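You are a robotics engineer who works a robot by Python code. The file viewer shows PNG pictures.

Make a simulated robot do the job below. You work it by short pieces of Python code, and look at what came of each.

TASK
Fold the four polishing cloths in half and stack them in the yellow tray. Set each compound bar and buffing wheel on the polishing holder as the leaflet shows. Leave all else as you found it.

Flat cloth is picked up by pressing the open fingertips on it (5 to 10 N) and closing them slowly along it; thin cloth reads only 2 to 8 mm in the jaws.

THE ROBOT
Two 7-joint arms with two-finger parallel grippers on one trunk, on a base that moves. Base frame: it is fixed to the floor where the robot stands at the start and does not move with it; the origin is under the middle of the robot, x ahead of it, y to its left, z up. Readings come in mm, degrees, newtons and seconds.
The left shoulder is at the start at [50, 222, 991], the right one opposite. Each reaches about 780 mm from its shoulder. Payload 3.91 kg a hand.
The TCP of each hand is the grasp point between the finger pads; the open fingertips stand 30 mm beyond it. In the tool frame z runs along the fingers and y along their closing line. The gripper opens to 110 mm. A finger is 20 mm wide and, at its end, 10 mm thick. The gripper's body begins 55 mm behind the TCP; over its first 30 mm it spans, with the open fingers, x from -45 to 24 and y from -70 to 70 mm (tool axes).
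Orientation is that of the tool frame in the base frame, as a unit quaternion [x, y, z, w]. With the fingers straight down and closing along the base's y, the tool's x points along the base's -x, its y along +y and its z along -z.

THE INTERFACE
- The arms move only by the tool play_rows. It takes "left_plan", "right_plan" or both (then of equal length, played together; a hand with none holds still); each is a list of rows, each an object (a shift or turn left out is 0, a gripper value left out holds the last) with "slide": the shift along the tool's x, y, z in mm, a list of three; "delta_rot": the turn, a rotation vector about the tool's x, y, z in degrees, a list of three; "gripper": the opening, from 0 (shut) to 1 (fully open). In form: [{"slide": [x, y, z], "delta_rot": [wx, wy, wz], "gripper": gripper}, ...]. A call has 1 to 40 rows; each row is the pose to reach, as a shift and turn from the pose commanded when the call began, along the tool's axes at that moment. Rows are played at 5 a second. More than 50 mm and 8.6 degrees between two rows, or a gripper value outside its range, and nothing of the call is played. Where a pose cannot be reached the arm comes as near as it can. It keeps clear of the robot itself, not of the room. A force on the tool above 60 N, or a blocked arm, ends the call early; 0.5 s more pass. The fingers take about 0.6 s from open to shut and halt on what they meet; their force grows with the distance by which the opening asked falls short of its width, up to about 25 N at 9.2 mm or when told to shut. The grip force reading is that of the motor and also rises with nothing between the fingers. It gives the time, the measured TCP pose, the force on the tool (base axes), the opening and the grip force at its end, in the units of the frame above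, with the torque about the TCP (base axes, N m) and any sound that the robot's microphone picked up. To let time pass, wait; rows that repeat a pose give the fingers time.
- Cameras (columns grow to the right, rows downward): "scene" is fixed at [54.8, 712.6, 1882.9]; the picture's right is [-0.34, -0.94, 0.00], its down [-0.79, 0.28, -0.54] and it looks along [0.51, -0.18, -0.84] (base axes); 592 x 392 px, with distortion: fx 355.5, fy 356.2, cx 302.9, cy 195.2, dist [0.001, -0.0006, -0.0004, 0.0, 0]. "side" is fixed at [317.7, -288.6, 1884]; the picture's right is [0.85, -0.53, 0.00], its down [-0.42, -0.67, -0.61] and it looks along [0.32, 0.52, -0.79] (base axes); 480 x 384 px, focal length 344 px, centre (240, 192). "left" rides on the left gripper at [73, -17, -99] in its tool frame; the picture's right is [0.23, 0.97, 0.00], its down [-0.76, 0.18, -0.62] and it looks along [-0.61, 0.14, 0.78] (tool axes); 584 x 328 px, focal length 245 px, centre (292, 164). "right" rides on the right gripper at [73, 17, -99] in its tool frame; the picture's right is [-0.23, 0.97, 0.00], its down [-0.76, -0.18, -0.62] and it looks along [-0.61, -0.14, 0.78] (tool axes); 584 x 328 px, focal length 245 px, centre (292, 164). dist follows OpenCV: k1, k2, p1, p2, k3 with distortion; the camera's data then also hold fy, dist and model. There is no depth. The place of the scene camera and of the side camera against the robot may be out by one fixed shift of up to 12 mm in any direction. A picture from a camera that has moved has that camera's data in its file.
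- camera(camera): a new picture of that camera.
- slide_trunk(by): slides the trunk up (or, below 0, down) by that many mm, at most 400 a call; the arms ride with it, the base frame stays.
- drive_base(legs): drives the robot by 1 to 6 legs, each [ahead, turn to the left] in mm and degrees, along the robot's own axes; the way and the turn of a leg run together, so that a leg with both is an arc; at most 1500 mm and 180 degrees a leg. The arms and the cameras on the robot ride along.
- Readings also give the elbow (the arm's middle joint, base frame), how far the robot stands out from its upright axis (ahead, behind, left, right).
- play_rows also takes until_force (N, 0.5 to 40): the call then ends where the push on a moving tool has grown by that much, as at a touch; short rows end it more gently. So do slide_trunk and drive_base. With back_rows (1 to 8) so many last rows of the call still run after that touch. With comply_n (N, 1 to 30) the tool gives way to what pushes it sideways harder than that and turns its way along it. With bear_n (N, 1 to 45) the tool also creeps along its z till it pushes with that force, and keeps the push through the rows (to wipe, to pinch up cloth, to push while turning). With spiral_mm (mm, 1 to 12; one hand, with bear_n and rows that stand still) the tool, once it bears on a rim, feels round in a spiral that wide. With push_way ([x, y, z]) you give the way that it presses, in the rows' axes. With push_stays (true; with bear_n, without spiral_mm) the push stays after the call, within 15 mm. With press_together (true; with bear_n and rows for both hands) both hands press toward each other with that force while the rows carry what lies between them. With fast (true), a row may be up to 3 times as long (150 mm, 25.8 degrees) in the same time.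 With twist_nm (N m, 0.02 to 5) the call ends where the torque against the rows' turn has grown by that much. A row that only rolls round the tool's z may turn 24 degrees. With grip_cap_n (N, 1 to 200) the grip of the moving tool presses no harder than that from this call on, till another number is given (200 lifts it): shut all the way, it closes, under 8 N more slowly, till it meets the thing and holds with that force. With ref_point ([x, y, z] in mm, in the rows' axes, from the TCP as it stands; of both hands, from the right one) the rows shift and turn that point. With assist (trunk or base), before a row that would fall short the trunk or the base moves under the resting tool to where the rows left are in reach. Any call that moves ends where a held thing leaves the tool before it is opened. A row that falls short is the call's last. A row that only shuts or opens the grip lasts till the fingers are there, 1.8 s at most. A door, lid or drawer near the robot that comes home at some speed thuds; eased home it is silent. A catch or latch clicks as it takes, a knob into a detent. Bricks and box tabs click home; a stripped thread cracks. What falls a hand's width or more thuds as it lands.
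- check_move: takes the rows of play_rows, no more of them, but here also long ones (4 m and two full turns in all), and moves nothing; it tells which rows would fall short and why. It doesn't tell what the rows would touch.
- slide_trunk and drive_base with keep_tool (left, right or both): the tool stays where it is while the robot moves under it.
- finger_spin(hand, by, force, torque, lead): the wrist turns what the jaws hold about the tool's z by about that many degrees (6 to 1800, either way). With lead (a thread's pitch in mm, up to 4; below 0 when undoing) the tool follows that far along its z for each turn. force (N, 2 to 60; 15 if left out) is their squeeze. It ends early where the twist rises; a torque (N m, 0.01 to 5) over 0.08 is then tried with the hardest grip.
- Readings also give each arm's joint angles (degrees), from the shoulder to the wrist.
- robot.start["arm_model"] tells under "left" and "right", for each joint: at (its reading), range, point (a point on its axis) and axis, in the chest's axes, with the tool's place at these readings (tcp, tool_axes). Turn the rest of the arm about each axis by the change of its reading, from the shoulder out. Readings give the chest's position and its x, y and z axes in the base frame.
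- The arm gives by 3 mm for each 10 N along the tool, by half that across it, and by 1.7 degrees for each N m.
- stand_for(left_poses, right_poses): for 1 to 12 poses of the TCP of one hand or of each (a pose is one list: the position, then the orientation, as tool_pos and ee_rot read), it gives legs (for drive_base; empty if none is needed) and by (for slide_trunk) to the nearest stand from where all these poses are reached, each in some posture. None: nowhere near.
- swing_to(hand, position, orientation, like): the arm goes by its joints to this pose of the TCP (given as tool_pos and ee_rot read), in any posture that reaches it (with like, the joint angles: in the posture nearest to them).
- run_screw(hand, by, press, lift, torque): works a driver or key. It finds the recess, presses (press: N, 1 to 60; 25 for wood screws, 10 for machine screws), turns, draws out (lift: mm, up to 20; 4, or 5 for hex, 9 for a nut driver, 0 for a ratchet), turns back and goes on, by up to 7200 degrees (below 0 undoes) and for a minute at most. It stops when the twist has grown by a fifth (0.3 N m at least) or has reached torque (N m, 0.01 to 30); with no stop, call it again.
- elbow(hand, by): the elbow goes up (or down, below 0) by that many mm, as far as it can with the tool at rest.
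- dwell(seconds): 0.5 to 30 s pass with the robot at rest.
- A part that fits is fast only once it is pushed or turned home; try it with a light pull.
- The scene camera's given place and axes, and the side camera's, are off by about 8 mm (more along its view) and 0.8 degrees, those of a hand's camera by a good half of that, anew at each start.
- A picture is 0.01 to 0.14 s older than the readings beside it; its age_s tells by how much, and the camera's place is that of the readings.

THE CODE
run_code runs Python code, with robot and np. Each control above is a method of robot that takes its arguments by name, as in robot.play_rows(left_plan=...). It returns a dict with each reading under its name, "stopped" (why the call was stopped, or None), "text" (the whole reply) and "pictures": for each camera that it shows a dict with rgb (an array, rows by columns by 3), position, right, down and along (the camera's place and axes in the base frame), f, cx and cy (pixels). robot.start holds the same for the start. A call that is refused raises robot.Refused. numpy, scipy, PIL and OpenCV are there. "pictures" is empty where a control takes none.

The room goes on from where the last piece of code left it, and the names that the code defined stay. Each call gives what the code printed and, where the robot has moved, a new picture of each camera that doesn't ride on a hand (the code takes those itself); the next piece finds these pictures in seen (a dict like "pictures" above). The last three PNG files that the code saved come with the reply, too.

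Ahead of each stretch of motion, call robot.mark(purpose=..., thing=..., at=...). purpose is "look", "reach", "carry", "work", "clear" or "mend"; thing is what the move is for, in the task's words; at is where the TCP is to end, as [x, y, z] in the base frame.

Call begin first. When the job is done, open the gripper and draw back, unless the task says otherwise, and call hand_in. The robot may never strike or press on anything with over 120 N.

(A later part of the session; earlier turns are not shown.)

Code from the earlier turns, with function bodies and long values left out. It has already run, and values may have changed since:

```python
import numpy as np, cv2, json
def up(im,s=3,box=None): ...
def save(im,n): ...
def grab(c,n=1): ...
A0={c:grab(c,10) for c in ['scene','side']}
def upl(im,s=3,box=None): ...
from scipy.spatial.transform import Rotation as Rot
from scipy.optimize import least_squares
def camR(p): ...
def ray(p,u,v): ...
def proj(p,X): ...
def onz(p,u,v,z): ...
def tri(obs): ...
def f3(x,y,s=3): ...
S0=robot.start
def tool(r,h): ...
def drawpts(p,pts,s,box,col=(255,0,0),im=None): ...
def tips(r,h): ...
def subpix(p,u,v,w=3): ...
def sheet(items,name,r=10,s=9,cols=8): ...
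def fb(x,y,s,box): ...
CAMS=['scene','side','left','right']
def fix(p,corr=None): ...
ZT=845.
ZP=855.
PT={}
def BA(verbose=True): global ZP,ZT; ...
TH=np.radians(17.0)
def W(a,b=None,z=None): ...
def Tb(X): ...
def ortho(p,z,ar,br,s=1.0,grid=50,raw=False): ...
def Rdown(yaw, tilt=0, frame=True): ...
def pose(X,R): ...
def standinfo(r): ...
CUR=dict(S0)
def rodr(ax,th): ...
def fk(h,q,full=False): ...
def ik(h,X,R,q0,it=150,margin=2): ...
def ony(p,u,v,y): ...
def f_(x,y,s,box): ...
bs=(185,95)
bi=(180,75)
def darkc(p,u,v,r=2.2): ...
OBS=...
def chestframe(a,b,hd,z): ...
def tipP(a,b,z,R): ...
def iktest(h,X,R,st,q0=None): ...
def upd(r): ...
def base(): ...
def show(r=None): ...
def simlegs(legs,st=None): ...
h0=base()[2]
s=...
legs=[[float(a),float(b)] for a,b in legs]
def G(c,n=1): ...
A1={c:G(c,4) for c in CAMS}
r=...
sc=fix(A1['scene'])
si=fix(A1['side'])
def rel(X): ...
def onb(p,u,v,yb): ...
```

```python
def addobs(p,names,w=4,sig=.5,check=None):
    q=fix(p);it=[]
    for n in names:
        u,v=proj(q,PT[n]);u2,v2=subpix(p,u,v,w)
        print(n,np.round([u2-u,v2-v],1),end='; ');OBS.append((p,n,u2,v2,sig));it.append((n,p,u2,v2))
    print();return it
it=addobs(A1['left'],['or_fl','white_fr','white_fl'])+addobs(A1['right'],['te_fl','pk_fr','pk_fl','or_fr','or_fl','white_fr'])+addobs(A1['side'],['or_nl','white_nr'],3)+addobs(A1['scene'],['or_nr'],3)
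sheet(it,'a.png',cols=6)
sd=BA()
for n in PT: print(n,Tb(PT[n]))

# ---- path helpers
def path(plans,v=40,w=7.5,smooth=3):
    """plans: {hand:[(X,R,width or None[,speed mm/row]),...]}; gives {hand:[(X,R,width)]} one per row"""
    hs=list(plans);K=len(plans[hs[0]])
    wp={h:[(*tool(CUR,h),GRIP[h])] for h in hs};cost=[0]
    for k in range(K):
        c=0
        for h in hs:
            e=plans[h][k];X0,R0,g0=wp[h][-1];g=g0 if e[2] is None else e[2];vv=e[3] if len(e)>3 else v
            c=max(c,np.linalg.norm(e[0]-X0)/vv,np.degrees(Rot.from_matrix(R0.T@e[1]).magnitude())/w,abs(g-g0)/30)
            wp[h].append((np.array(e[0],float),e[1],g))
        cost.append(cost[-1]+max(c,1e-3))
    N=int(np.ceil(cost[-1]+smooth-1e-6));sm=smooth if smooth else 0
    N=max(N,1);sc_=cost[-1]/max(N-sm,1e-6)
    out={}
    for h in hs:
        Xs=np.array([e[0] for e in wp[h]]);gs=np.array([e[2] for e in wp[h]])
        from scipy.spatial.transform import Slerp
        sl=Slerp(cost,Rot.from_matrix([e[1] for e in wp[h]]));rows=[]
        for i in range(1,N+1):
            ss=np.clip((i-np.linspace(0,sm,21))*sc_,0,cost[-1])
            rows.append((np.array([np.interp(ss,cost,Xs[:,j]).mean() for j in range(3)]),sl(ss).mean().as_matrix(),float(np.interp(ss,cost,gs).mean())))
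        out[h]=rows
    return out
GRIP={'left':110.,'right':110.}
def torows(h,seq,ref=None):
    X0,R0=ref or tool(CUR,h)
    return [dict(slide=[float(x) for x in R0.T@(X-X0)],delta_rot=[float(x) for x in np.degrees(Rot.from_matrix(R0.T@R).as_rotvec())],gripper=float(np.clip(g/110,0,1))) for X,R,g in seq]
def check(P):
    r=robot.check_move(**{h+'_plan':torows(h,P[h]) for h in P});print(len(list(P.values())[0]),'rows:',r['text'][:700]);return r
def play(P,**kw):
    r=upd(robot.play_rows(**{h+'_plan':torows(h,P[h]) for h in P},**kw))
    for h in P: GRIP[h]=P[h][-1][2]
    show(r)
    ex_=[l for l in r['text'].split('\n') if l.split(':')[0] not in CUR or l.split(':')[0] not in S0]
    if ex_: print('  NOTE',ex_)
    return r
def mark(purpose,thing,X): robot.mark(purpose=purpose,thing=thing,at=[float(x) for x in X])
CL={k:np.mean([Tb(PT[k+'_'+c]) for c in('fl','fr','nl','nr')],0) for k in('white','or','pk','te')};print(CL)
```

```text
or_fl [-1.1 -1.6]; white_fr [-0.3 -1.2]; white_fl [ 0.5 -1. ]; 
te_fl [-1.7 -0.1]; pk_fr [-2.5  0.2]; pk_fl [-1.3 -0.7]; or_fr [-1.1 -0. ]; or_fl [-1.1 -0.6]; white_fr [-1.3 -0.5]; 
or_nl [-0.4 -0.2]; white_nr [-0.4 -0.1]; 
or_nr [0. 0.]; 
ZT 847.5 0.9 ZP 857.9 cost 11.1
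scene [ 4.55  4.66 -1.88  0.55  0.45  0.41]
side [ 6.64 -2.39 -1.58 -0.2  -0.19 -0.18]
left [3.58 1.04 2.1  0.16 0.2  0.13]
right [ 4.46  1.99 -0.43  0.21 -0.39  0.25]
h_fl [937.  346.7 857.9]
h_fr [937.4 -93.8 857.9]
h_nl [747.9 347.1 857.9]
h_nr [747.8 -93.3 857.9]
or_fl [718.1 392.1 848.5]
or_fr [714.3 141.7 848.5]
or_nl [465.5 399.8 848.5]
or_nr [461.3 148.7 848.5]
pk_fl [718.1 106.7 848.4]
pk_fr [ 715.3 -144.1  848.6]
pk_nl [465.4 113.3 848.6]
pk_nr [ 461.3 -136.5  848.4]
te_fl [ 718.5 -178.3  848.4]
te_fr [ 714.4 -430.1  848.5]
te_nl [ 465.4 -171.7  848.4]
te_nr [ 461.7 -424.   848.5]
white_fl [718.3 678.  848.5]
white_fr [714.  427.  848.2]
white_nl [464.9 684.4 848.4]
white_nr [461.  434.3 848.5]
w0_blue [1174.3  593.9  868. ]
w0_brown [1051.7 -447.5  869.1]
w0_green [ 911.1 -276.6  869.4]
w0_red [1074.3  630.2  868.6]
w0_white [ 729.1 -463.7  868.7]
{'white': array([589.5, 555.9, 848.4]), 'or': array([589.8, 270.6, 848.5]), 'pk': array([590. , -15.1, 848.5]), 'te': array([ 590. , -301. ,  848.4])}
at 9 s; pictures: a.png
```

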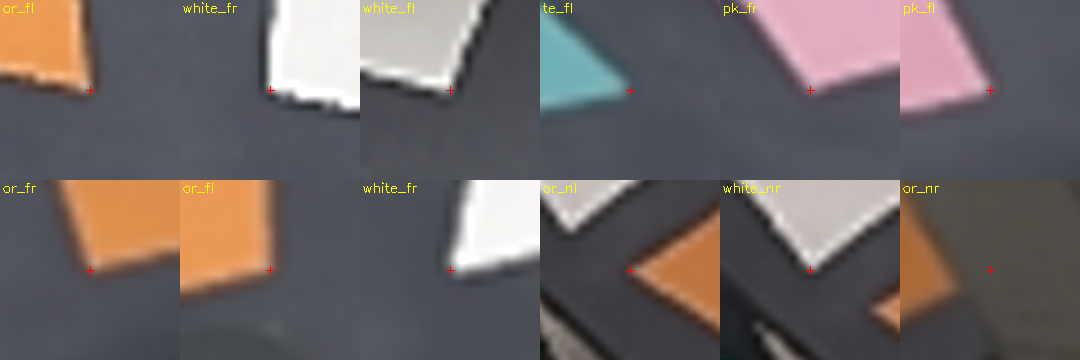

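```python
OBS.pop();BA(False)
Rp=Rdown(90,0)
OPEN=52
P=path({'left':[(tipP(592,379,45,Rp),Rp,OPEN),(tipP(592,379,7,Rp),Rp,OPEN,22)],'right':[(tipP(589,155,45,Rp),Rp,OPEN),(tipP(589,155,7,Rp),Rp,OPEN,22)]})
check(P)
```

```text
17 rows: every row is in reach
at 9 s; pictures: scene, side
```

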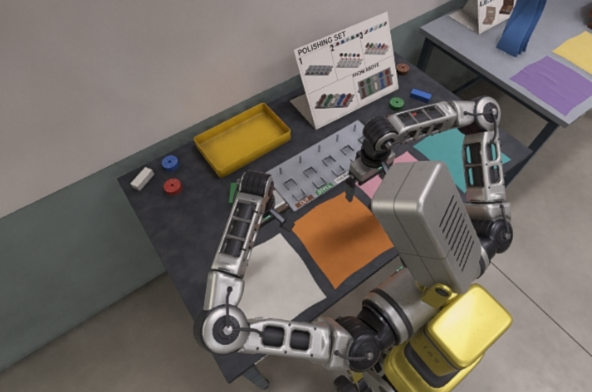

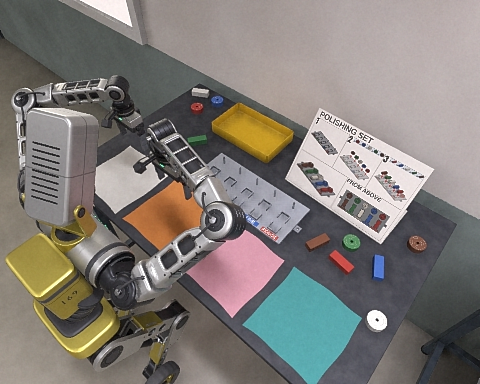

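```python
mark('reach','orange polishing cloth',P['left'][-1][0])
play(P)
def hands(n=2,name='h.png',s=2):
    L=G('left',n);R_=G('right',n);save(np.vstack([upl(L['rgb'],s),upl(R_['rgb'],s)]),name);return L,R_
L,R_=hands()
```

```text
t 13.0 base [253.6 268.5   0.1] chest z 1061.5
  left tip [591.9 378.8   6.9] zdir [-0.003 -0.002 -1.   ] w 51.8 gf 0.0 F [-1.6 -0.   0.4] q [ 110.   37. -108.  124.  100.  -76.   -7.]
  right tip [588.8 155.    7. ] zdir [ 0.001 -0.002 -1.   ] w 51.8 gf 0.0 F [ 1.4 -0.4  0.9] q [ 123.   33. -123.  126.  -74.   64.  -10.]
  NOTE ["left joints allow a turn about the tool's z of: [160.0, -200.0]", "right joints allow a turn about the tool's z of: [190.0, -160.0]"]
at 13 s; pictures: scene, side, h.png
```

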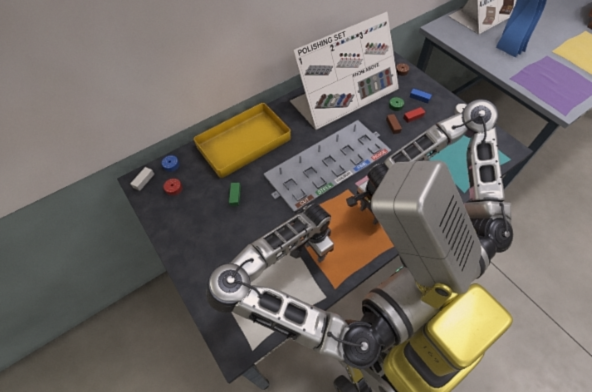

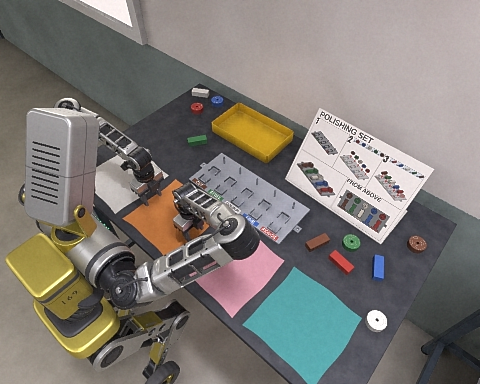

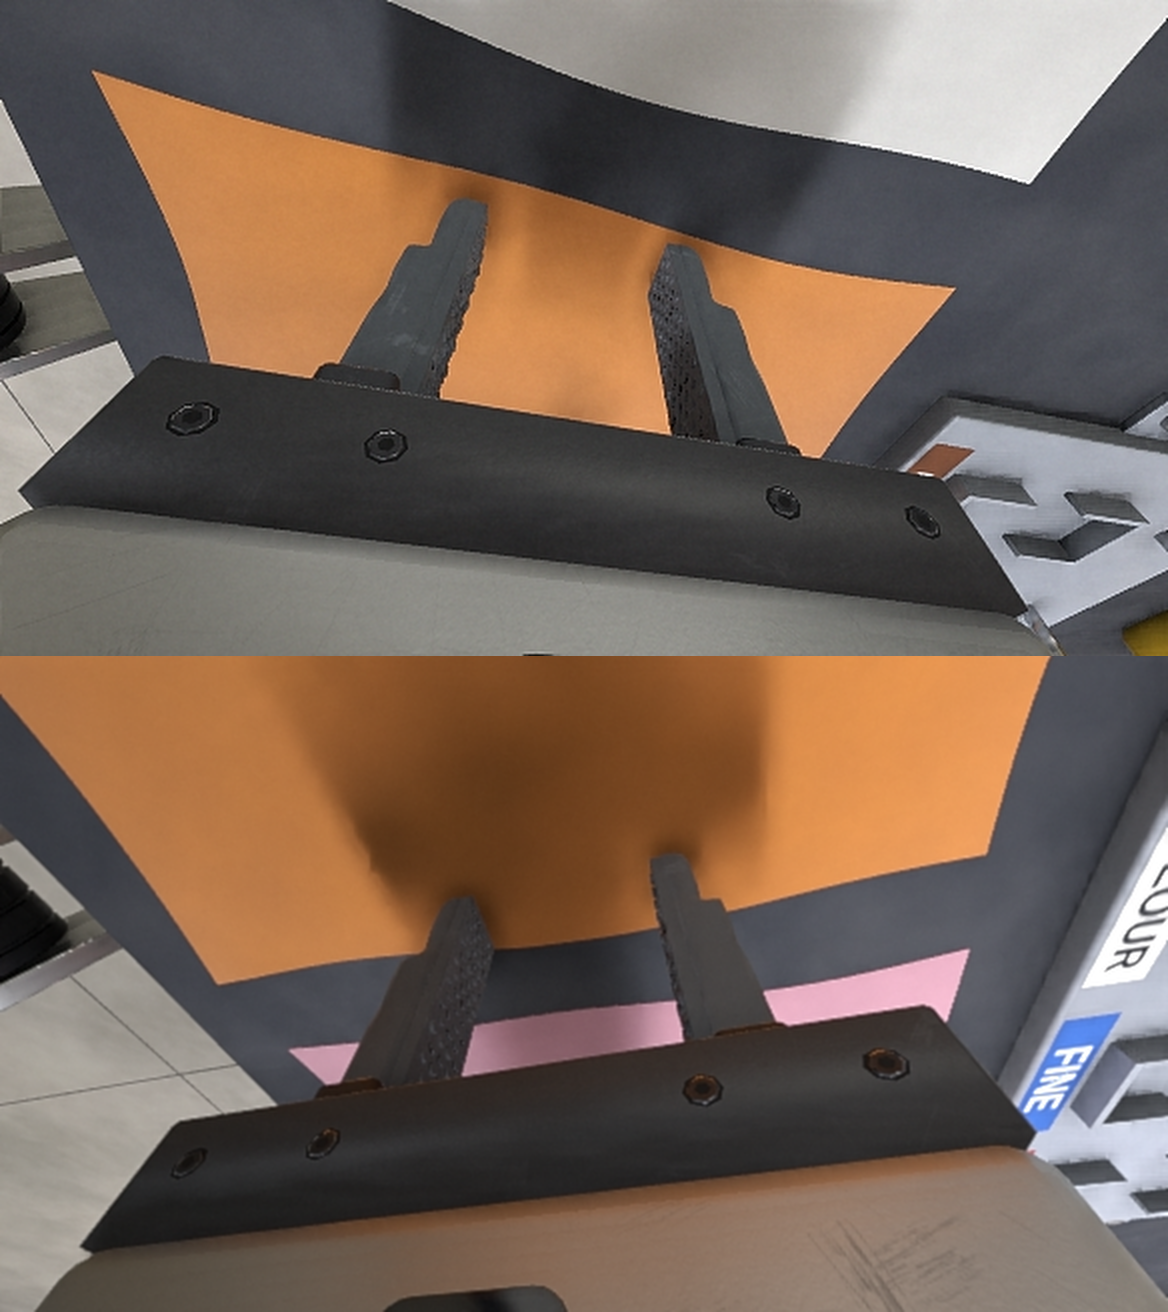

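```python
it=addobs(L,['or_nl','or_fl','white_fr'],sig=.7)+addobs(R_,['or_nr','or_fr','pk_nl','pk_fl'],sig=.7)
sd=BA()
for n in ('or_nl','or_fl','or_nr','or_fr'): print(n,Tb(PT[n]))
def still(g): return dict(slide=[0,0,0],delta_rot=[0,0,0],gripper=float(np.clip(g/110,0,1)))
def pinch(op=OPEN,f=7,pre=4,n=10):
    gs=[op]*pre+list(np.linspace(op,0,n+1)[1:])+[0]
    rows=[still(g) for g in gs]
    r=upd(robot.play_rows(left_plan=rows,right_plan=rows,bear_n=f));GRIP['left']=GRIP['right']=0.
    show(r);print([l for l in r['text'].split('\n') if l.split(':')[0] not in S0]);return r
mark('work','orange polishing cloth',tipP(592,379,1,Rp))
r=pinch()
L,R_=hands()
```

```text
or_nl [-1.4  3.5]; or_fl [-4.   0.6]; white_fr [-3.9  0.4]; 
or_nr [-1.5  1.2]; or_fr [-3.4  0.9]; pk_nl [-0.6  0.5]; pk_fl [-2.8  1.2]; 
ZT 847.8 0.6 ZP 858.0 cost 14.0
scene [ 6.18  3.77 -1.26  0.63  0.47  0.43]
side [ 6.02 -0.5  -0.24 -0.23 -0.17 -0.17]
left [ 3.58  1.73  1.4  -0.13  0.19  0.07]
right [ 4.64  2.54 -0.71 -0.03 -0.31  0.26]
or_nl [463.8 398.5 848.9]
or_fl [716.3 391.6 848.7]
or_nr [460.2 148.8 849. ]
or_fr [712.5 141.8 848.7]
t 18.3 base [253.6 268.5   0.1] chest z 1061.5
  left tip [591.8 378.5   3.3] zdir [ 0.006 -0.001 -1.   ] w 2.0 gf 24.6 F [-1.4 -0.   6.1] q [ 109.   37. -109.  124.   99.  -76.   -6.]
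  right tip [588.  154.9   3.5] zdir [ 0.     0.003 -1.   ] w 2.0 gf 24.7 F [-1.  -1.3  7.9] q [ 123.   33. -123.  126.  -74.   64.   -9.]
['left_mean force: [-2.18, -1.1, 6.48]', 'right_mean force: [0.56, -0.05, 6.28]', "left joints allow a turn about the tool's z of: [160.0, -180.0]", "right joints allow a turn about the tool's z of: [190.0, -160.0]"]
at 18 s; pictures: scene, side, h.png
```

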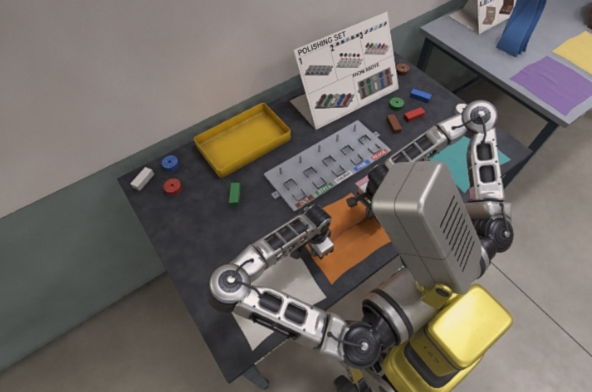

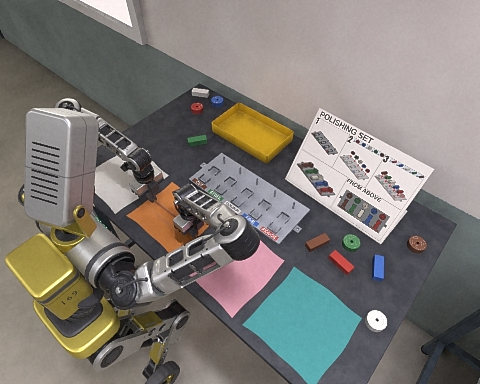

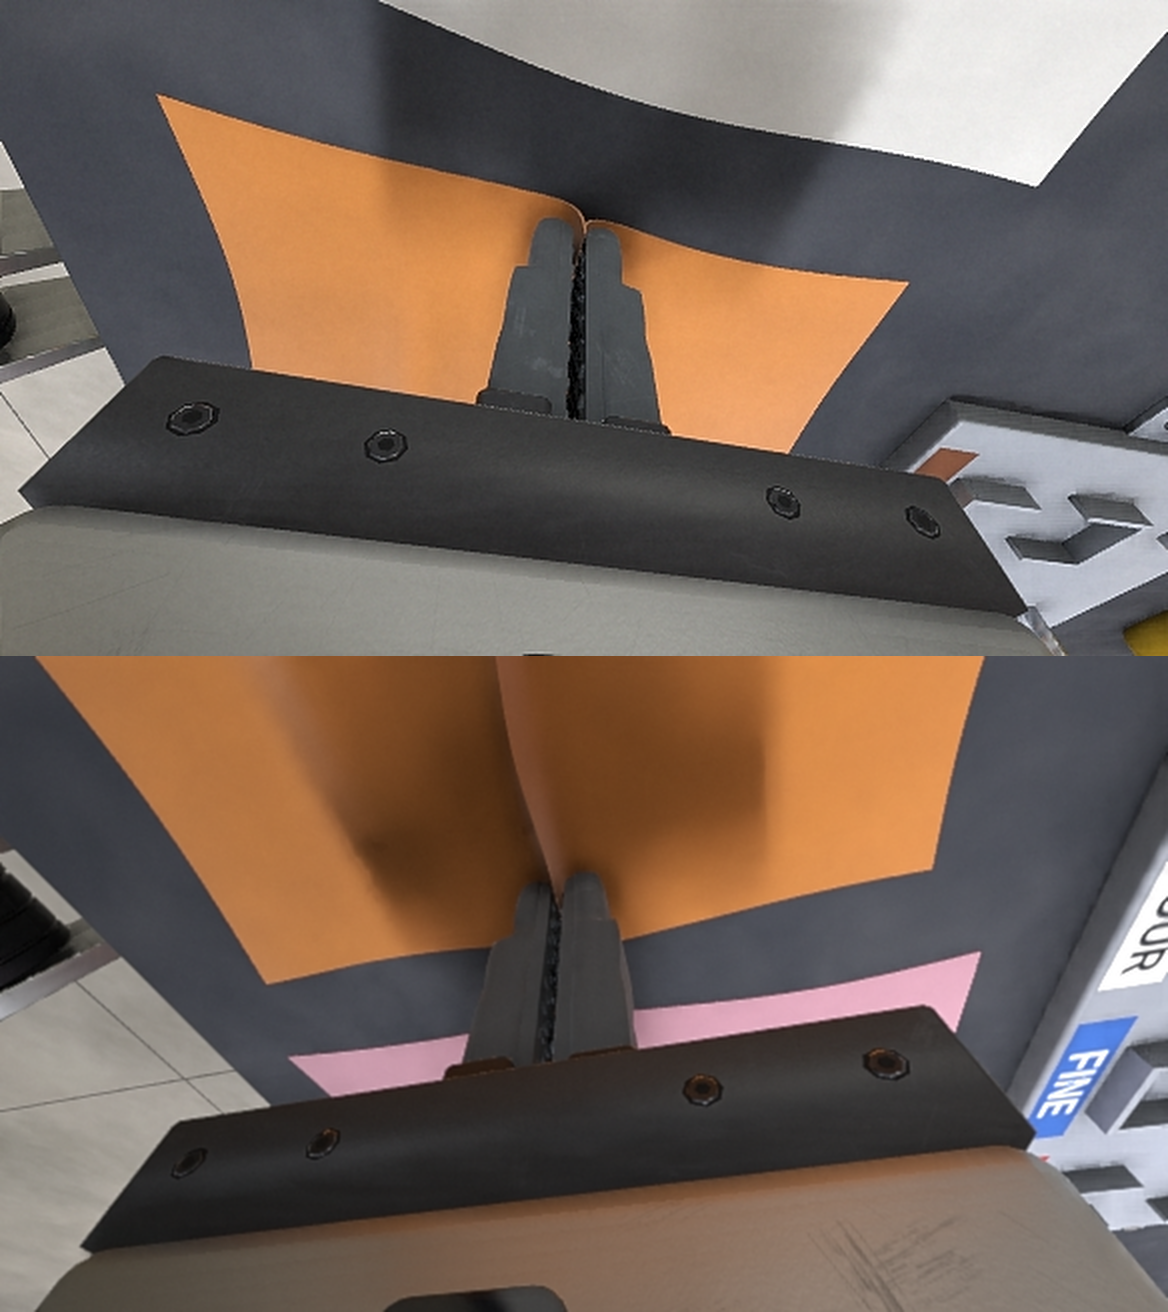

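```python
def both(a,b,z,t,sep=224.,g=None,sp=None,da=3.,yaw=90):
    R=Rdown(yaw,t);ex_=() if sp is None else (sp,)
    return (tipP(a+da/2,b+sep/2,z,R),R,g,*ex_),(tipP(a-da/2,b-sep/2,z,R),R,g,*ex_)
def two(lst,**kw): return path({'left':[e[0] for e in lst],'right':[e[1] for e in lst]},**kw)
P=two([both(590,266.7,110,0,sp=25),both(640,275,180,10,sp=30)])
check(P)
mark('carry','orange polishing cloth',P['left'][-1][0])
play(P)
L,R_=hands()
S=G('side',2);C=G('scene',2)
save(np.hstack([upl(S['rgb'],5,(110,130,260,270)),upl(C['rgb'],5,(270,140,420,280))]),'a.png')
```

```text
11 rows: every row is in reach
t 20.9 base [253.6 268.5   0.1] chest z 1061.3
  left tip [642.9 387.5 177.2] zdir [ 0.17   0.002 -0.985] w 2.0 gf 24.8 F [-0.4  0.2 -0.7] q [125.  37. -95. 110. 113. -93. -17.]
  right tip [639.2 163.7 178.2] zdir [ 0.174 -0.004 -0.985] w 2.0 gf 25.3 F [ 0.8  0.9 -0.4] q [ 139.   33. -110.  111.  -59.   82.  -20.]
  NOTE ["left joints allow a turn about the tool's z of: [160.0, -220.0]", "right joints allow a turn about the tool's z of: [220.0, -160.0]"]
at 21 s; pictures: scene, side, h.png, a.png
```

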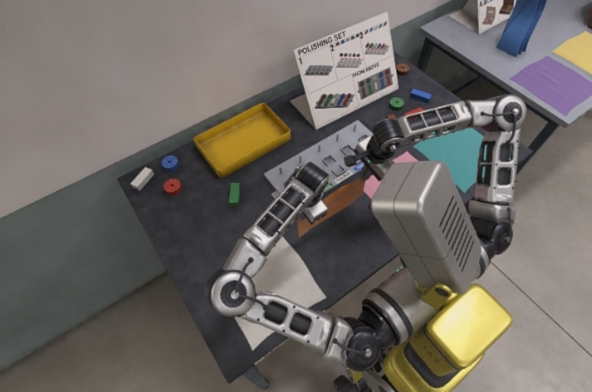

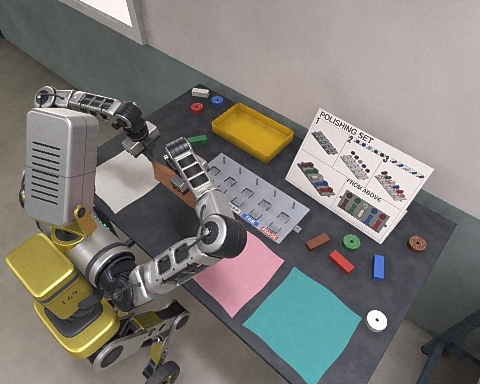

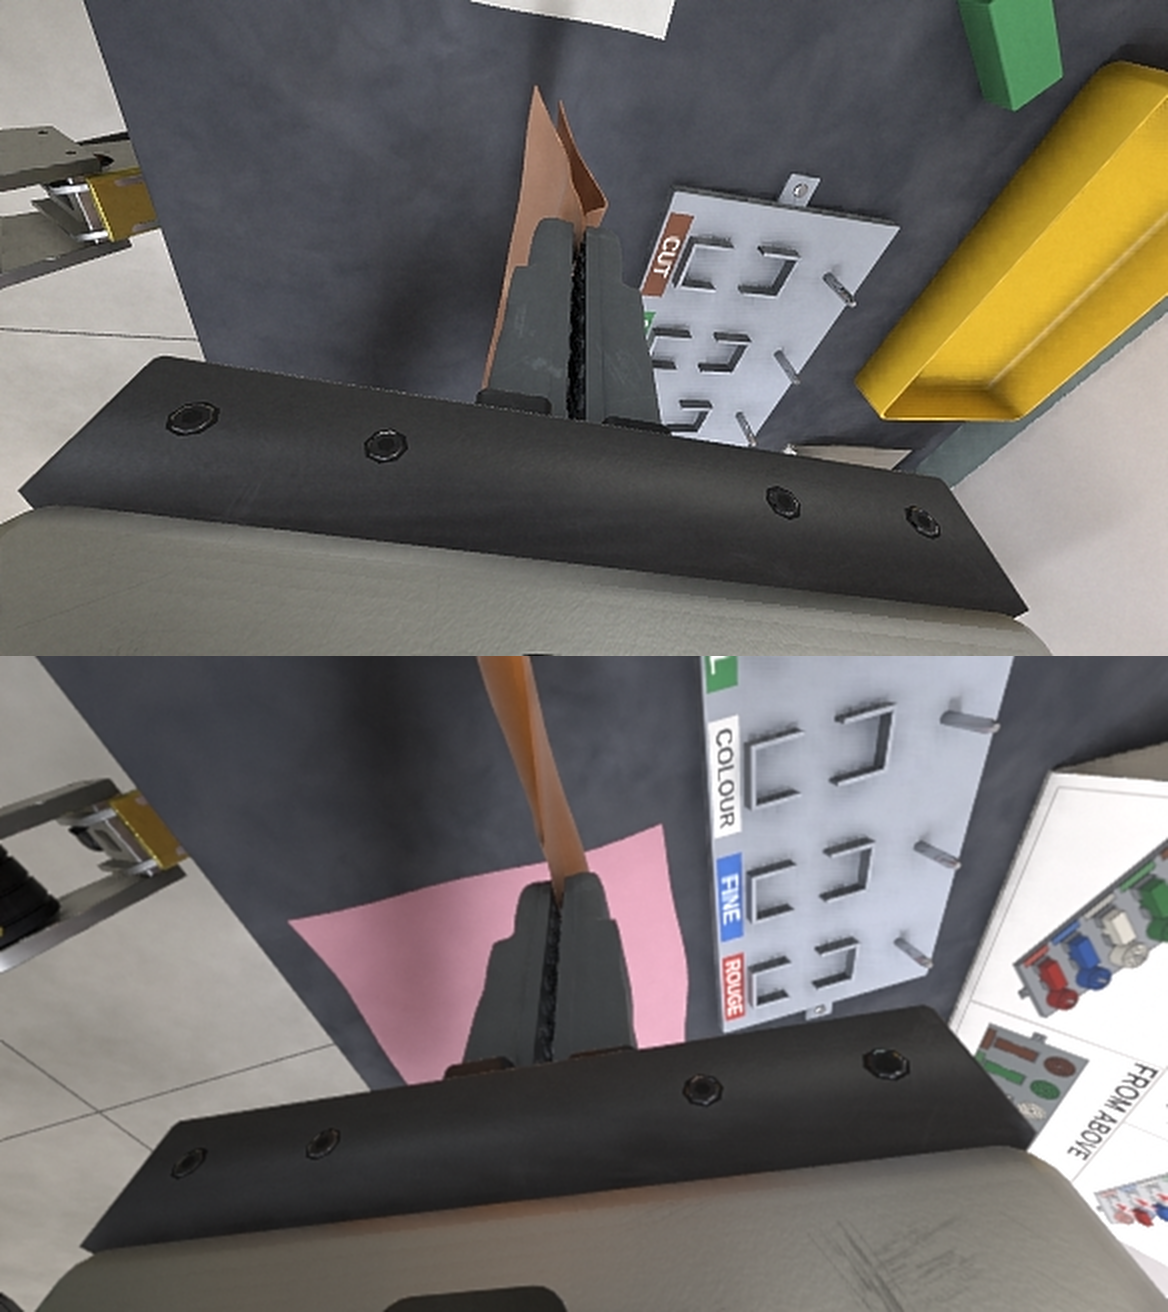

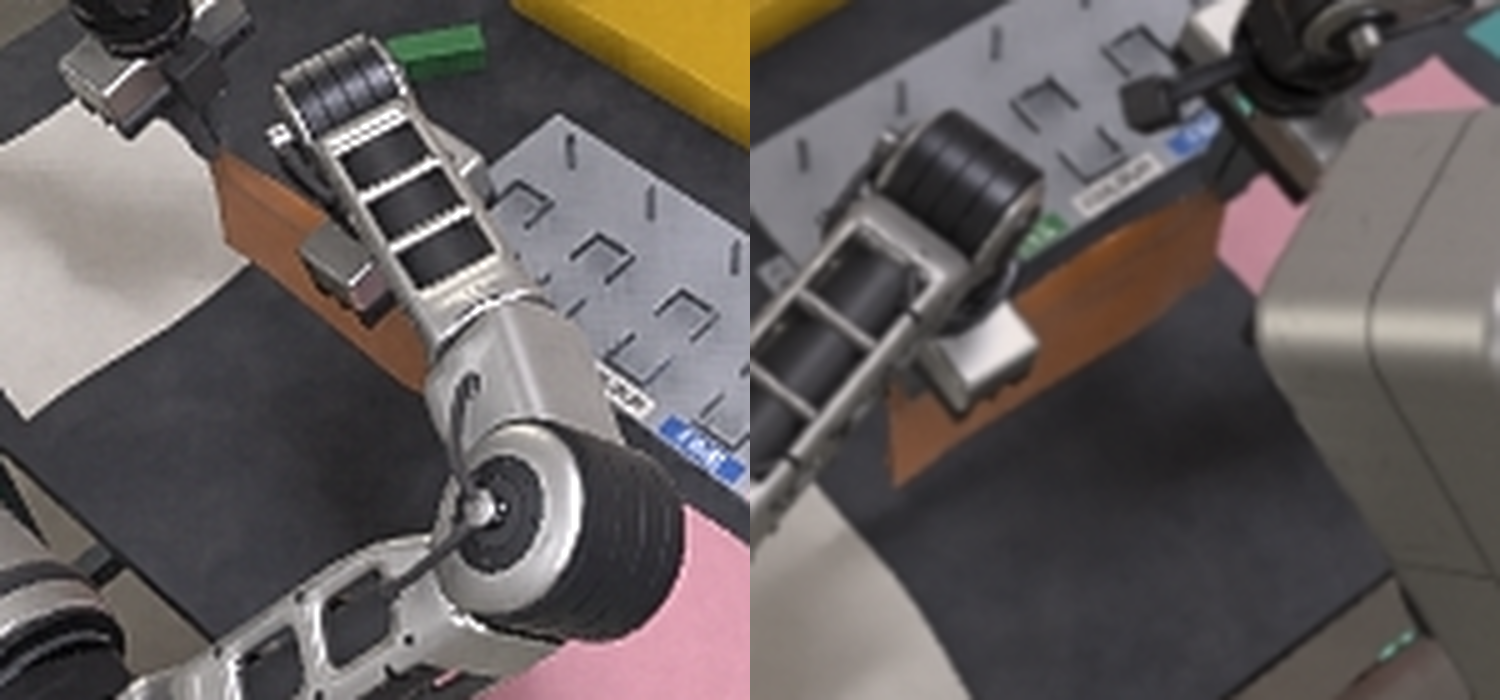

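```python
PICS={'L2':L,'R2':R_}
def TZ(X):
    t=Tb(X);t[2]-=ZT;return t
X,e=tri([(fix(C),*fb(147,488,5,(270,140))),(fix(S),*fb(226,241,5,(110,130))),(fix(L),*f3(535,86,2))]);print('hang corner',TZ(X),e)
for n,a_,b_ in [('fl',(108,520),(712,333)),('fr',(940,93),(1365,685)),('nr',(1270,420),(1048,968)),('nl',(405,900),(380,572))]:
    X,e=tri([(fix(A0['scene']),*fb(*a_,12,bs)),(fix(A0['side']),*fb(*b_,12,bi))]);print(n,TZ(X),e)
save(np.hstack([ortho(L,ZT+49,(980,1240),(140,510),2,grid=20),ortho(A0['scene'],ZT+49,(980,1240),(140,510),2,grid=20)]),'a.png')
save(np.vstack([ortho(L,ZP,(730,970),(-130,390),2.5,grid=20),ortho(R_,ZP,(730,970),(-130,390),2.5,grid=20)]),'b.png')
save(upl(R_['rgb'][::-1,::-1].copy(),5,(0,0,150,280)),'c.png')
```

```text
hang corner [637.7 403.9  65. ] [1.6, 1.8, 1.2]
fl [1196.8  477.3   45.6] [0.8, 0.8]
fr [1199.7  173.8   46.5] [0.4, 0.4]
nr [1015.   170.6   50.8] [0.8, 0.8]
nl [1012.2  474.4   50. ] [0.1, 0.1]
at 21 s; pictures: a.png, b.png, c.png
```

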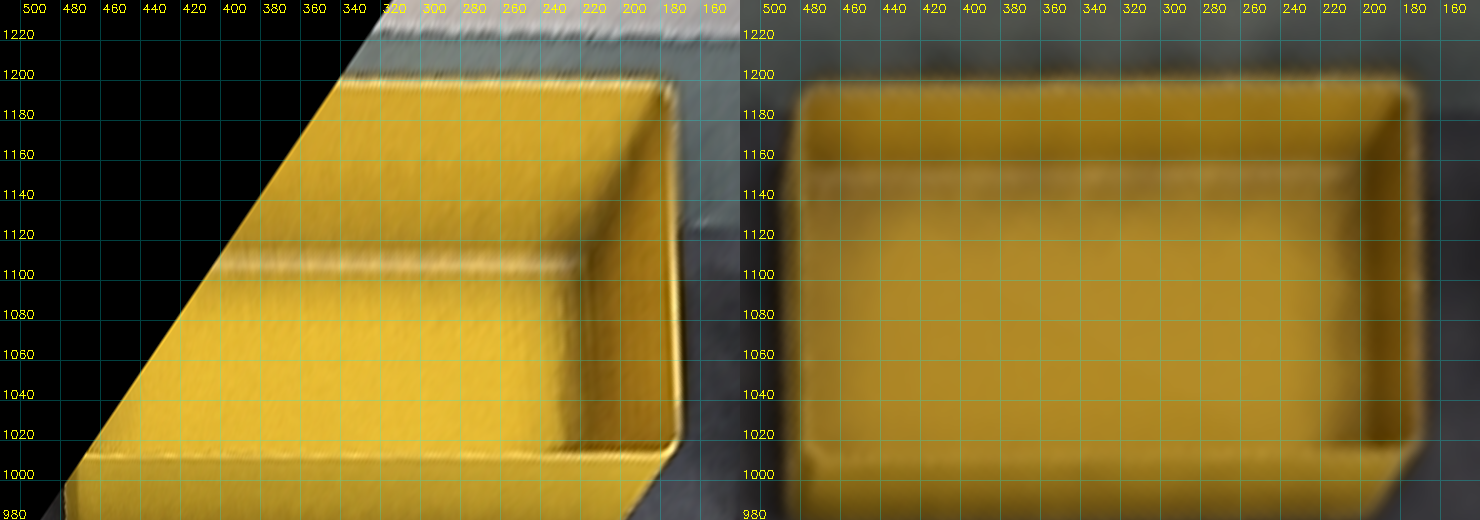

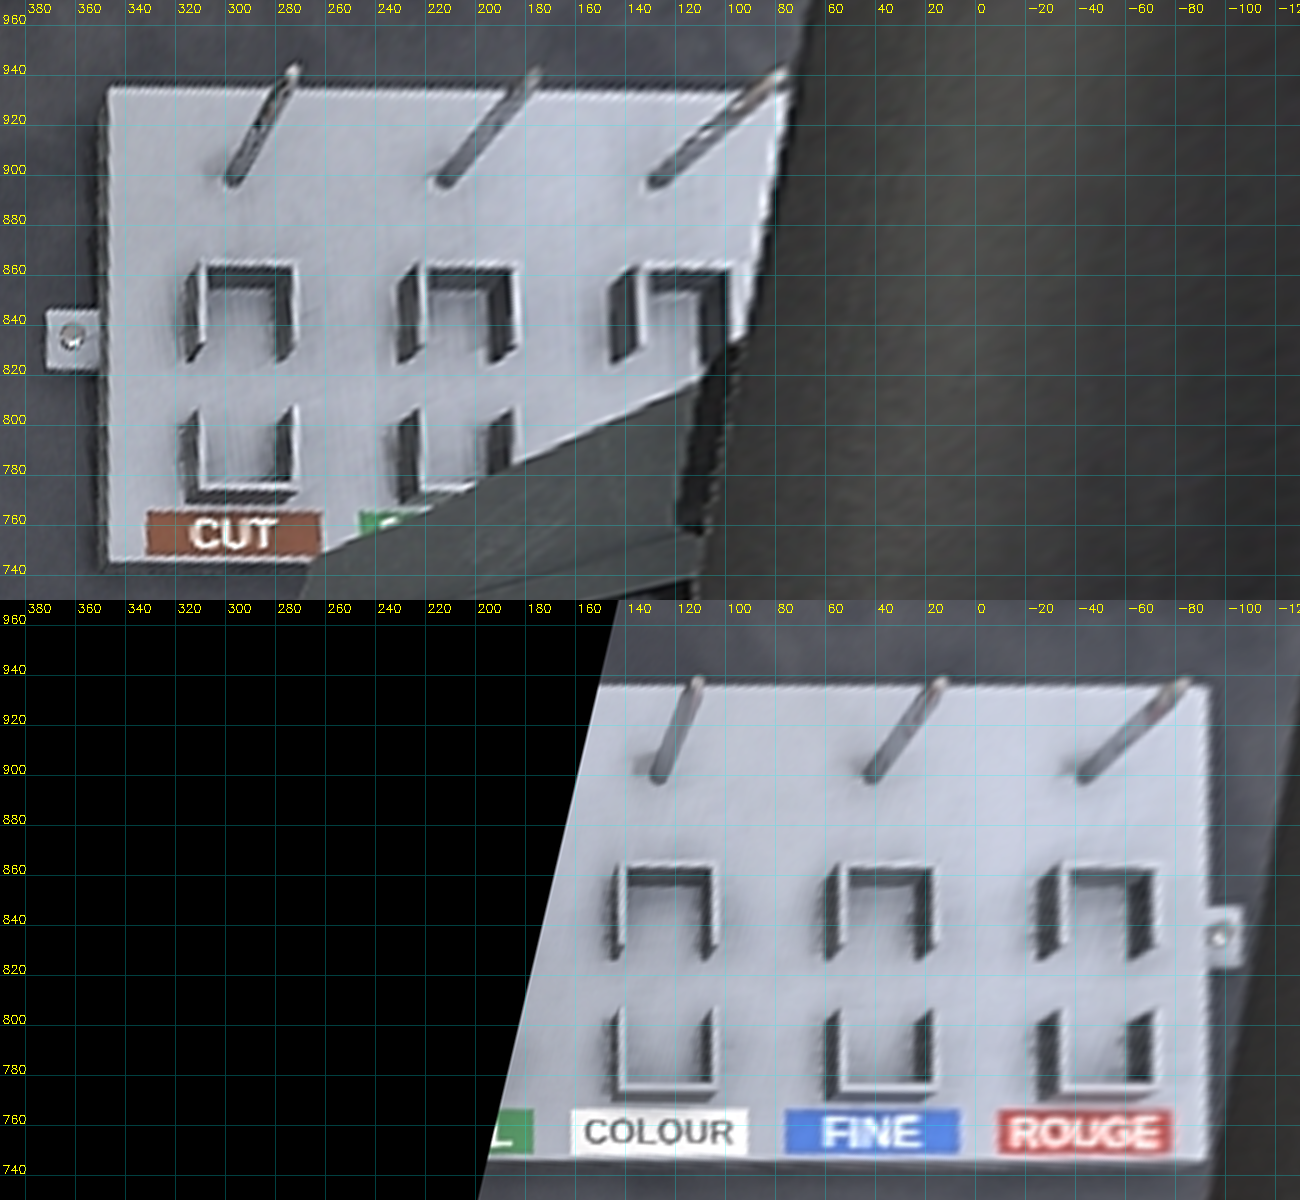

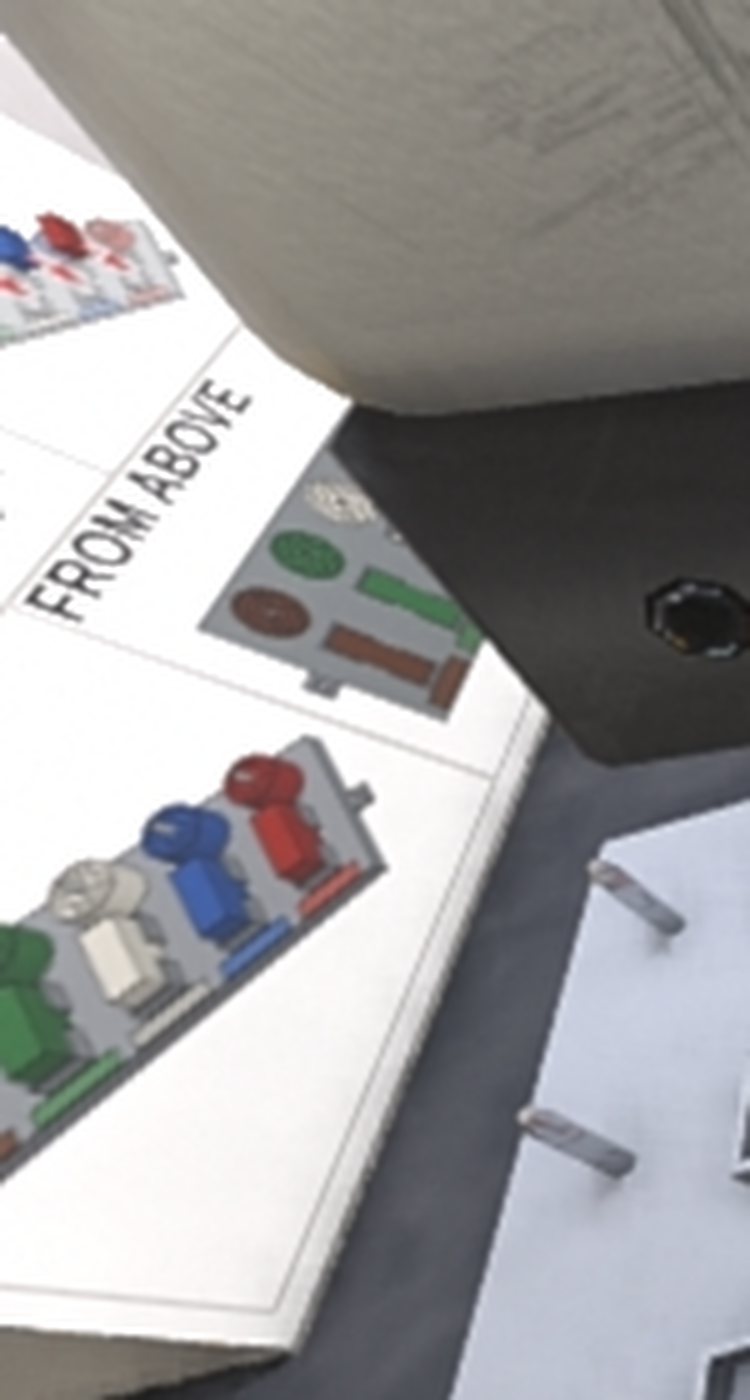

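```python
def drive(legs,**kw):
    t0=CUR['time'];r=upd(robot.drive_base(legs=[[float(a),float(b)] for a,b in legs],**kw));show(r)
    ex_=[l for l in r['text'].split('\n') if l.split(':')[0] not in S0]
    print('  took',round(CUR['time']-t0,1),ex_);return r
mark('carry','orange polishing cloth',W(1060,435,ZT+45))
drive([[143,2.4]])
S=G('side',2);C=G('scene',2)
save(np.hstack([upl(S['rgb'],5,(20,180,200,360)),upl(C['rgb'],5,(310,212,490,392))]),'a.png')
```

```text
STOPPED: stopped in leg 1: the robot was blocked (the scanner: something stands in the base's way); the commanded pose is now the measured one
t 25.7 base [328.  269.5   1.3] chest z 1061.3
  left tip [713.6 396.5 176.9] zdir [ 0.17   0.006 -0.985] w 2.0 gf 25.0 F [ 0.2 -0.1 -0.1] q [125.  37. -95. 110. 112. -93. -17.]
  right tip [714.7 172.7 177.8] zdir [ 0.173 -0.001 -0.985] w 2.0 gf 25.1 F [1.6 0.7 1. ] q [ 139.   33. -110.  111.  -59.   82.  -20.]
  took 4.8 ['stops so far: 1', "stopped in leg 1: the robot was blocked (the scanner: something stands in the base's way); the commanded pose is now the measured one"]
at 26 s; pictures: scene, side, a.png
```

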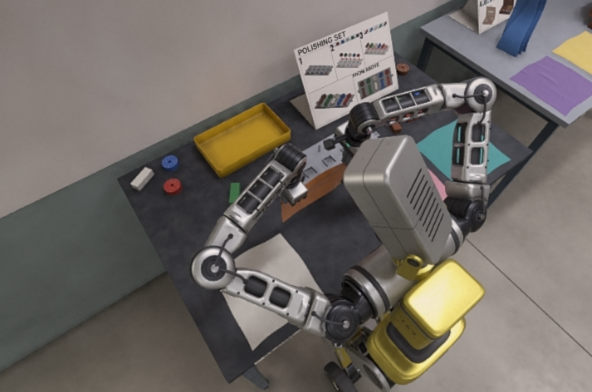

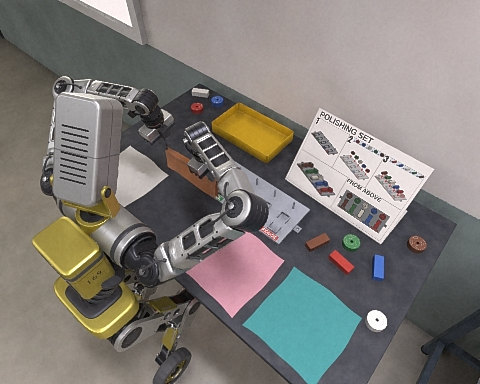

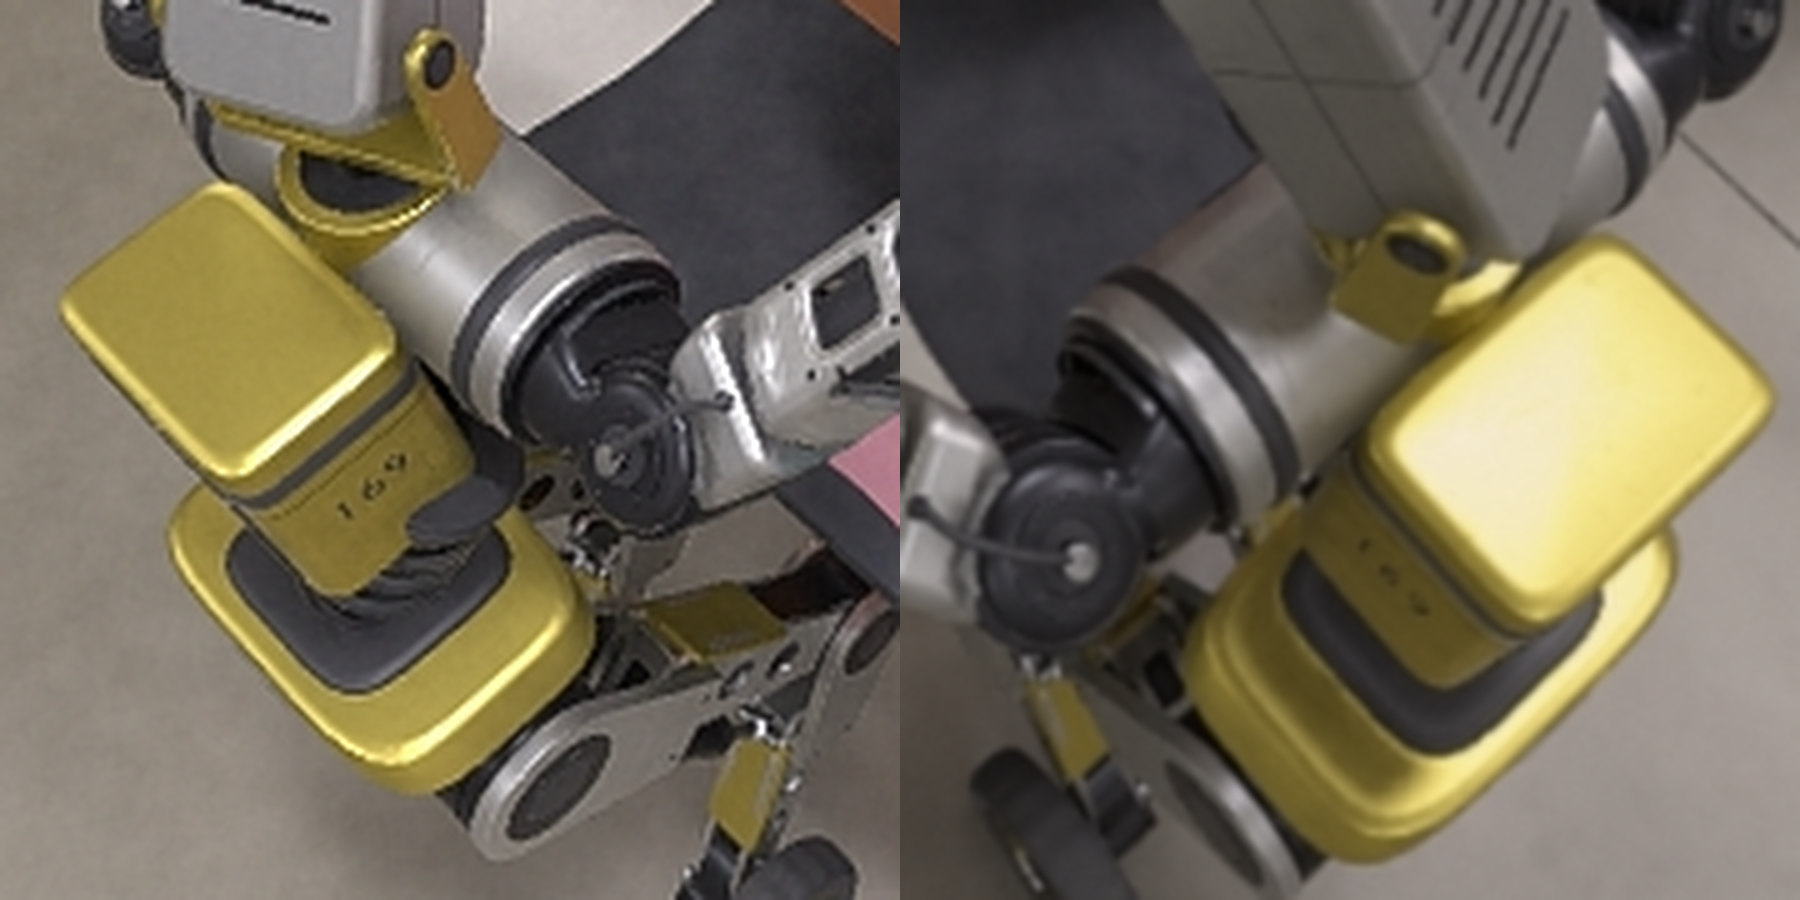

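```python
BC=319.
def layplan(zs=0,hover=True):
    return [both(1158,BC,112+zs,75,sp=25,da=6),both(1135,BC,94+zs,59,sp=18,da=6),both(1108,BC,69+zs*.9,47,sp=18,da=6),both(1082,BC,45+zs*.8,38,sp=18,da=5),both(1060,BC,26+zs*.7,31,sp=15,da=4)]
hov=[both(930,300,190,40),both(1158,BC,175,75,sp=30,da=6)]
st=(*base(),1061.3)
for h,i in(('left',0),('right',1)):
    q=CUR[h+'_joint angles']
    for e in hov+layplan():
        r=iktest(h,e[i][0],e[i][1],st,q);q=r[0];print(h,*r)
P=two(hov+layplan());check(P)
```

```text
left [ 117.1   30.9 -101.3   88.    79.5  -71.2  -31.2] 0.0 0.0 [288. 358. 118.] 449
left [  95.2    5.3 -104.8   26.8   50.9  -23.2  -33. ] 0.1 0.0 [347. 231.  22.] 579
left [  89.2    4.3 -107.1   24.9   38.5  -19.3  -19.6] 0.0 0.0 [348. 226. -10.] 581
left [  92.2    5.  -102.6   25.9   71.1  -32.9  -53.2] 0.1 0.0 [348. 229.   7.] 580
left [ 92.5   4.8 -99.   25.1  79.6 -44.7 -62.9] 0.1 0.0 [348. 227.  10.] 580
left [ 92.3   5.5 -97.9  26.6  83.  -53.2 -65.4] 0.2 0.0 [348. 231.   9.] 579
left [ 91.7   5.7 -97.2  26.9  85.4 -59.4 -67. ] 0.1 0.0 [348. 232.   7.] 579
right [ 129.    21.5 -118.    87.3  -89.9   62.4  -23. ] 0.1 0.0 [ 276. -315.  171.] 451
right [  98.6   -5.3 -125.    23.1 -120.2   26.7  -18.9] 0.0 0.0 [ 343. -178.   33.] 582
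right [  92.2   -6.6 -129.6   20.9 -129.4   23.8   -6.5] 0.1 0.0 [ 344. -172.   -1.] 583
right [  94.7   -4.9 -118.3   22.2 -102.4   34.7  -40.7] 0.1 0.0 [ 345. -179.   15.] 582
right [  94.7   -4.9 -112.7   21.3  -93.3   45.4  -52.5] 0.1 0.0 [ 345. -179.   16.] 583
right [  94.2   -4.7 -110.1   21.2  -89.    53.2  -57.1] 0.0 0.0 [ 345. -179.   15.] 583
right [  93.4   -5.  -108.5   20.4  -86.2   59.1  -59.9] 0.1 0.0 [ 345. -177.   11.] 583
26 rows: every row is in reach
at 26 s; pictures: scene, side
```

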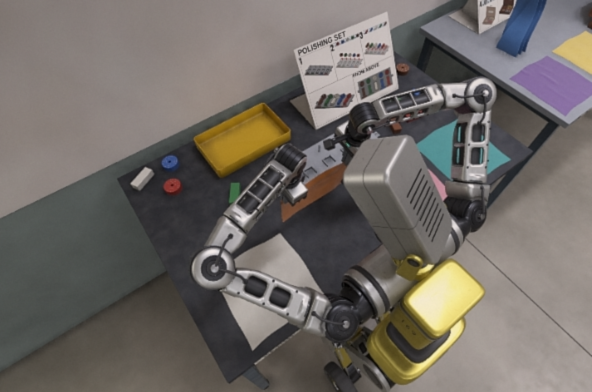

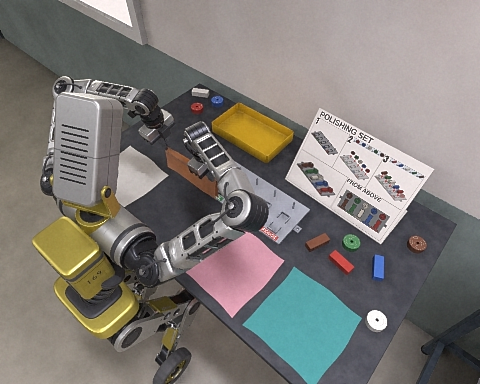

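```python
P=two(hov,v=36)
mark('carry','orange polishing cloth',P['left'][-1][0])
play(P)
def look(n=2,boxS=(170,70,310,190),boxC=(170,80,310,200)):
    global L,R_,S,C
    L,R_=hands(n);S=G('side',n);C=G('scene',n)
    save(np.hstack([upl(S['rgb'],6,boxS),upl(C['rgb'],6,boxC)]),'a.png')
look()
```

```text
t 29.4 base [328.  269.5   1.3] chest z 1062.2
  left tip [1160.3  431.5  174.5] zdir [ 0.966 -0.002 -0.259] w 2.0 gf 25.1 F [ 2.4  0.1 -1.8] q [  95.    5. -104.   27.   50.  -23.  -33.]
  right tip [1155.4  207.4  176. ] zdir [ 0.965  0.001 -0.261] w 2.0 gf 24.8 F [ 0.9 -0.4 -1.7] q [  98.   -5. -121.   22. -122.   27.  -22.]
  NOTE ["left joints allow a turn about the tool's z of: [150.0, -260.0]", "right joints allow a turn about the tool's z of: [210.0, -150.0]", 'stops so far: 1']
at 31 s; pictures: scene, side, h.png, a.png
```

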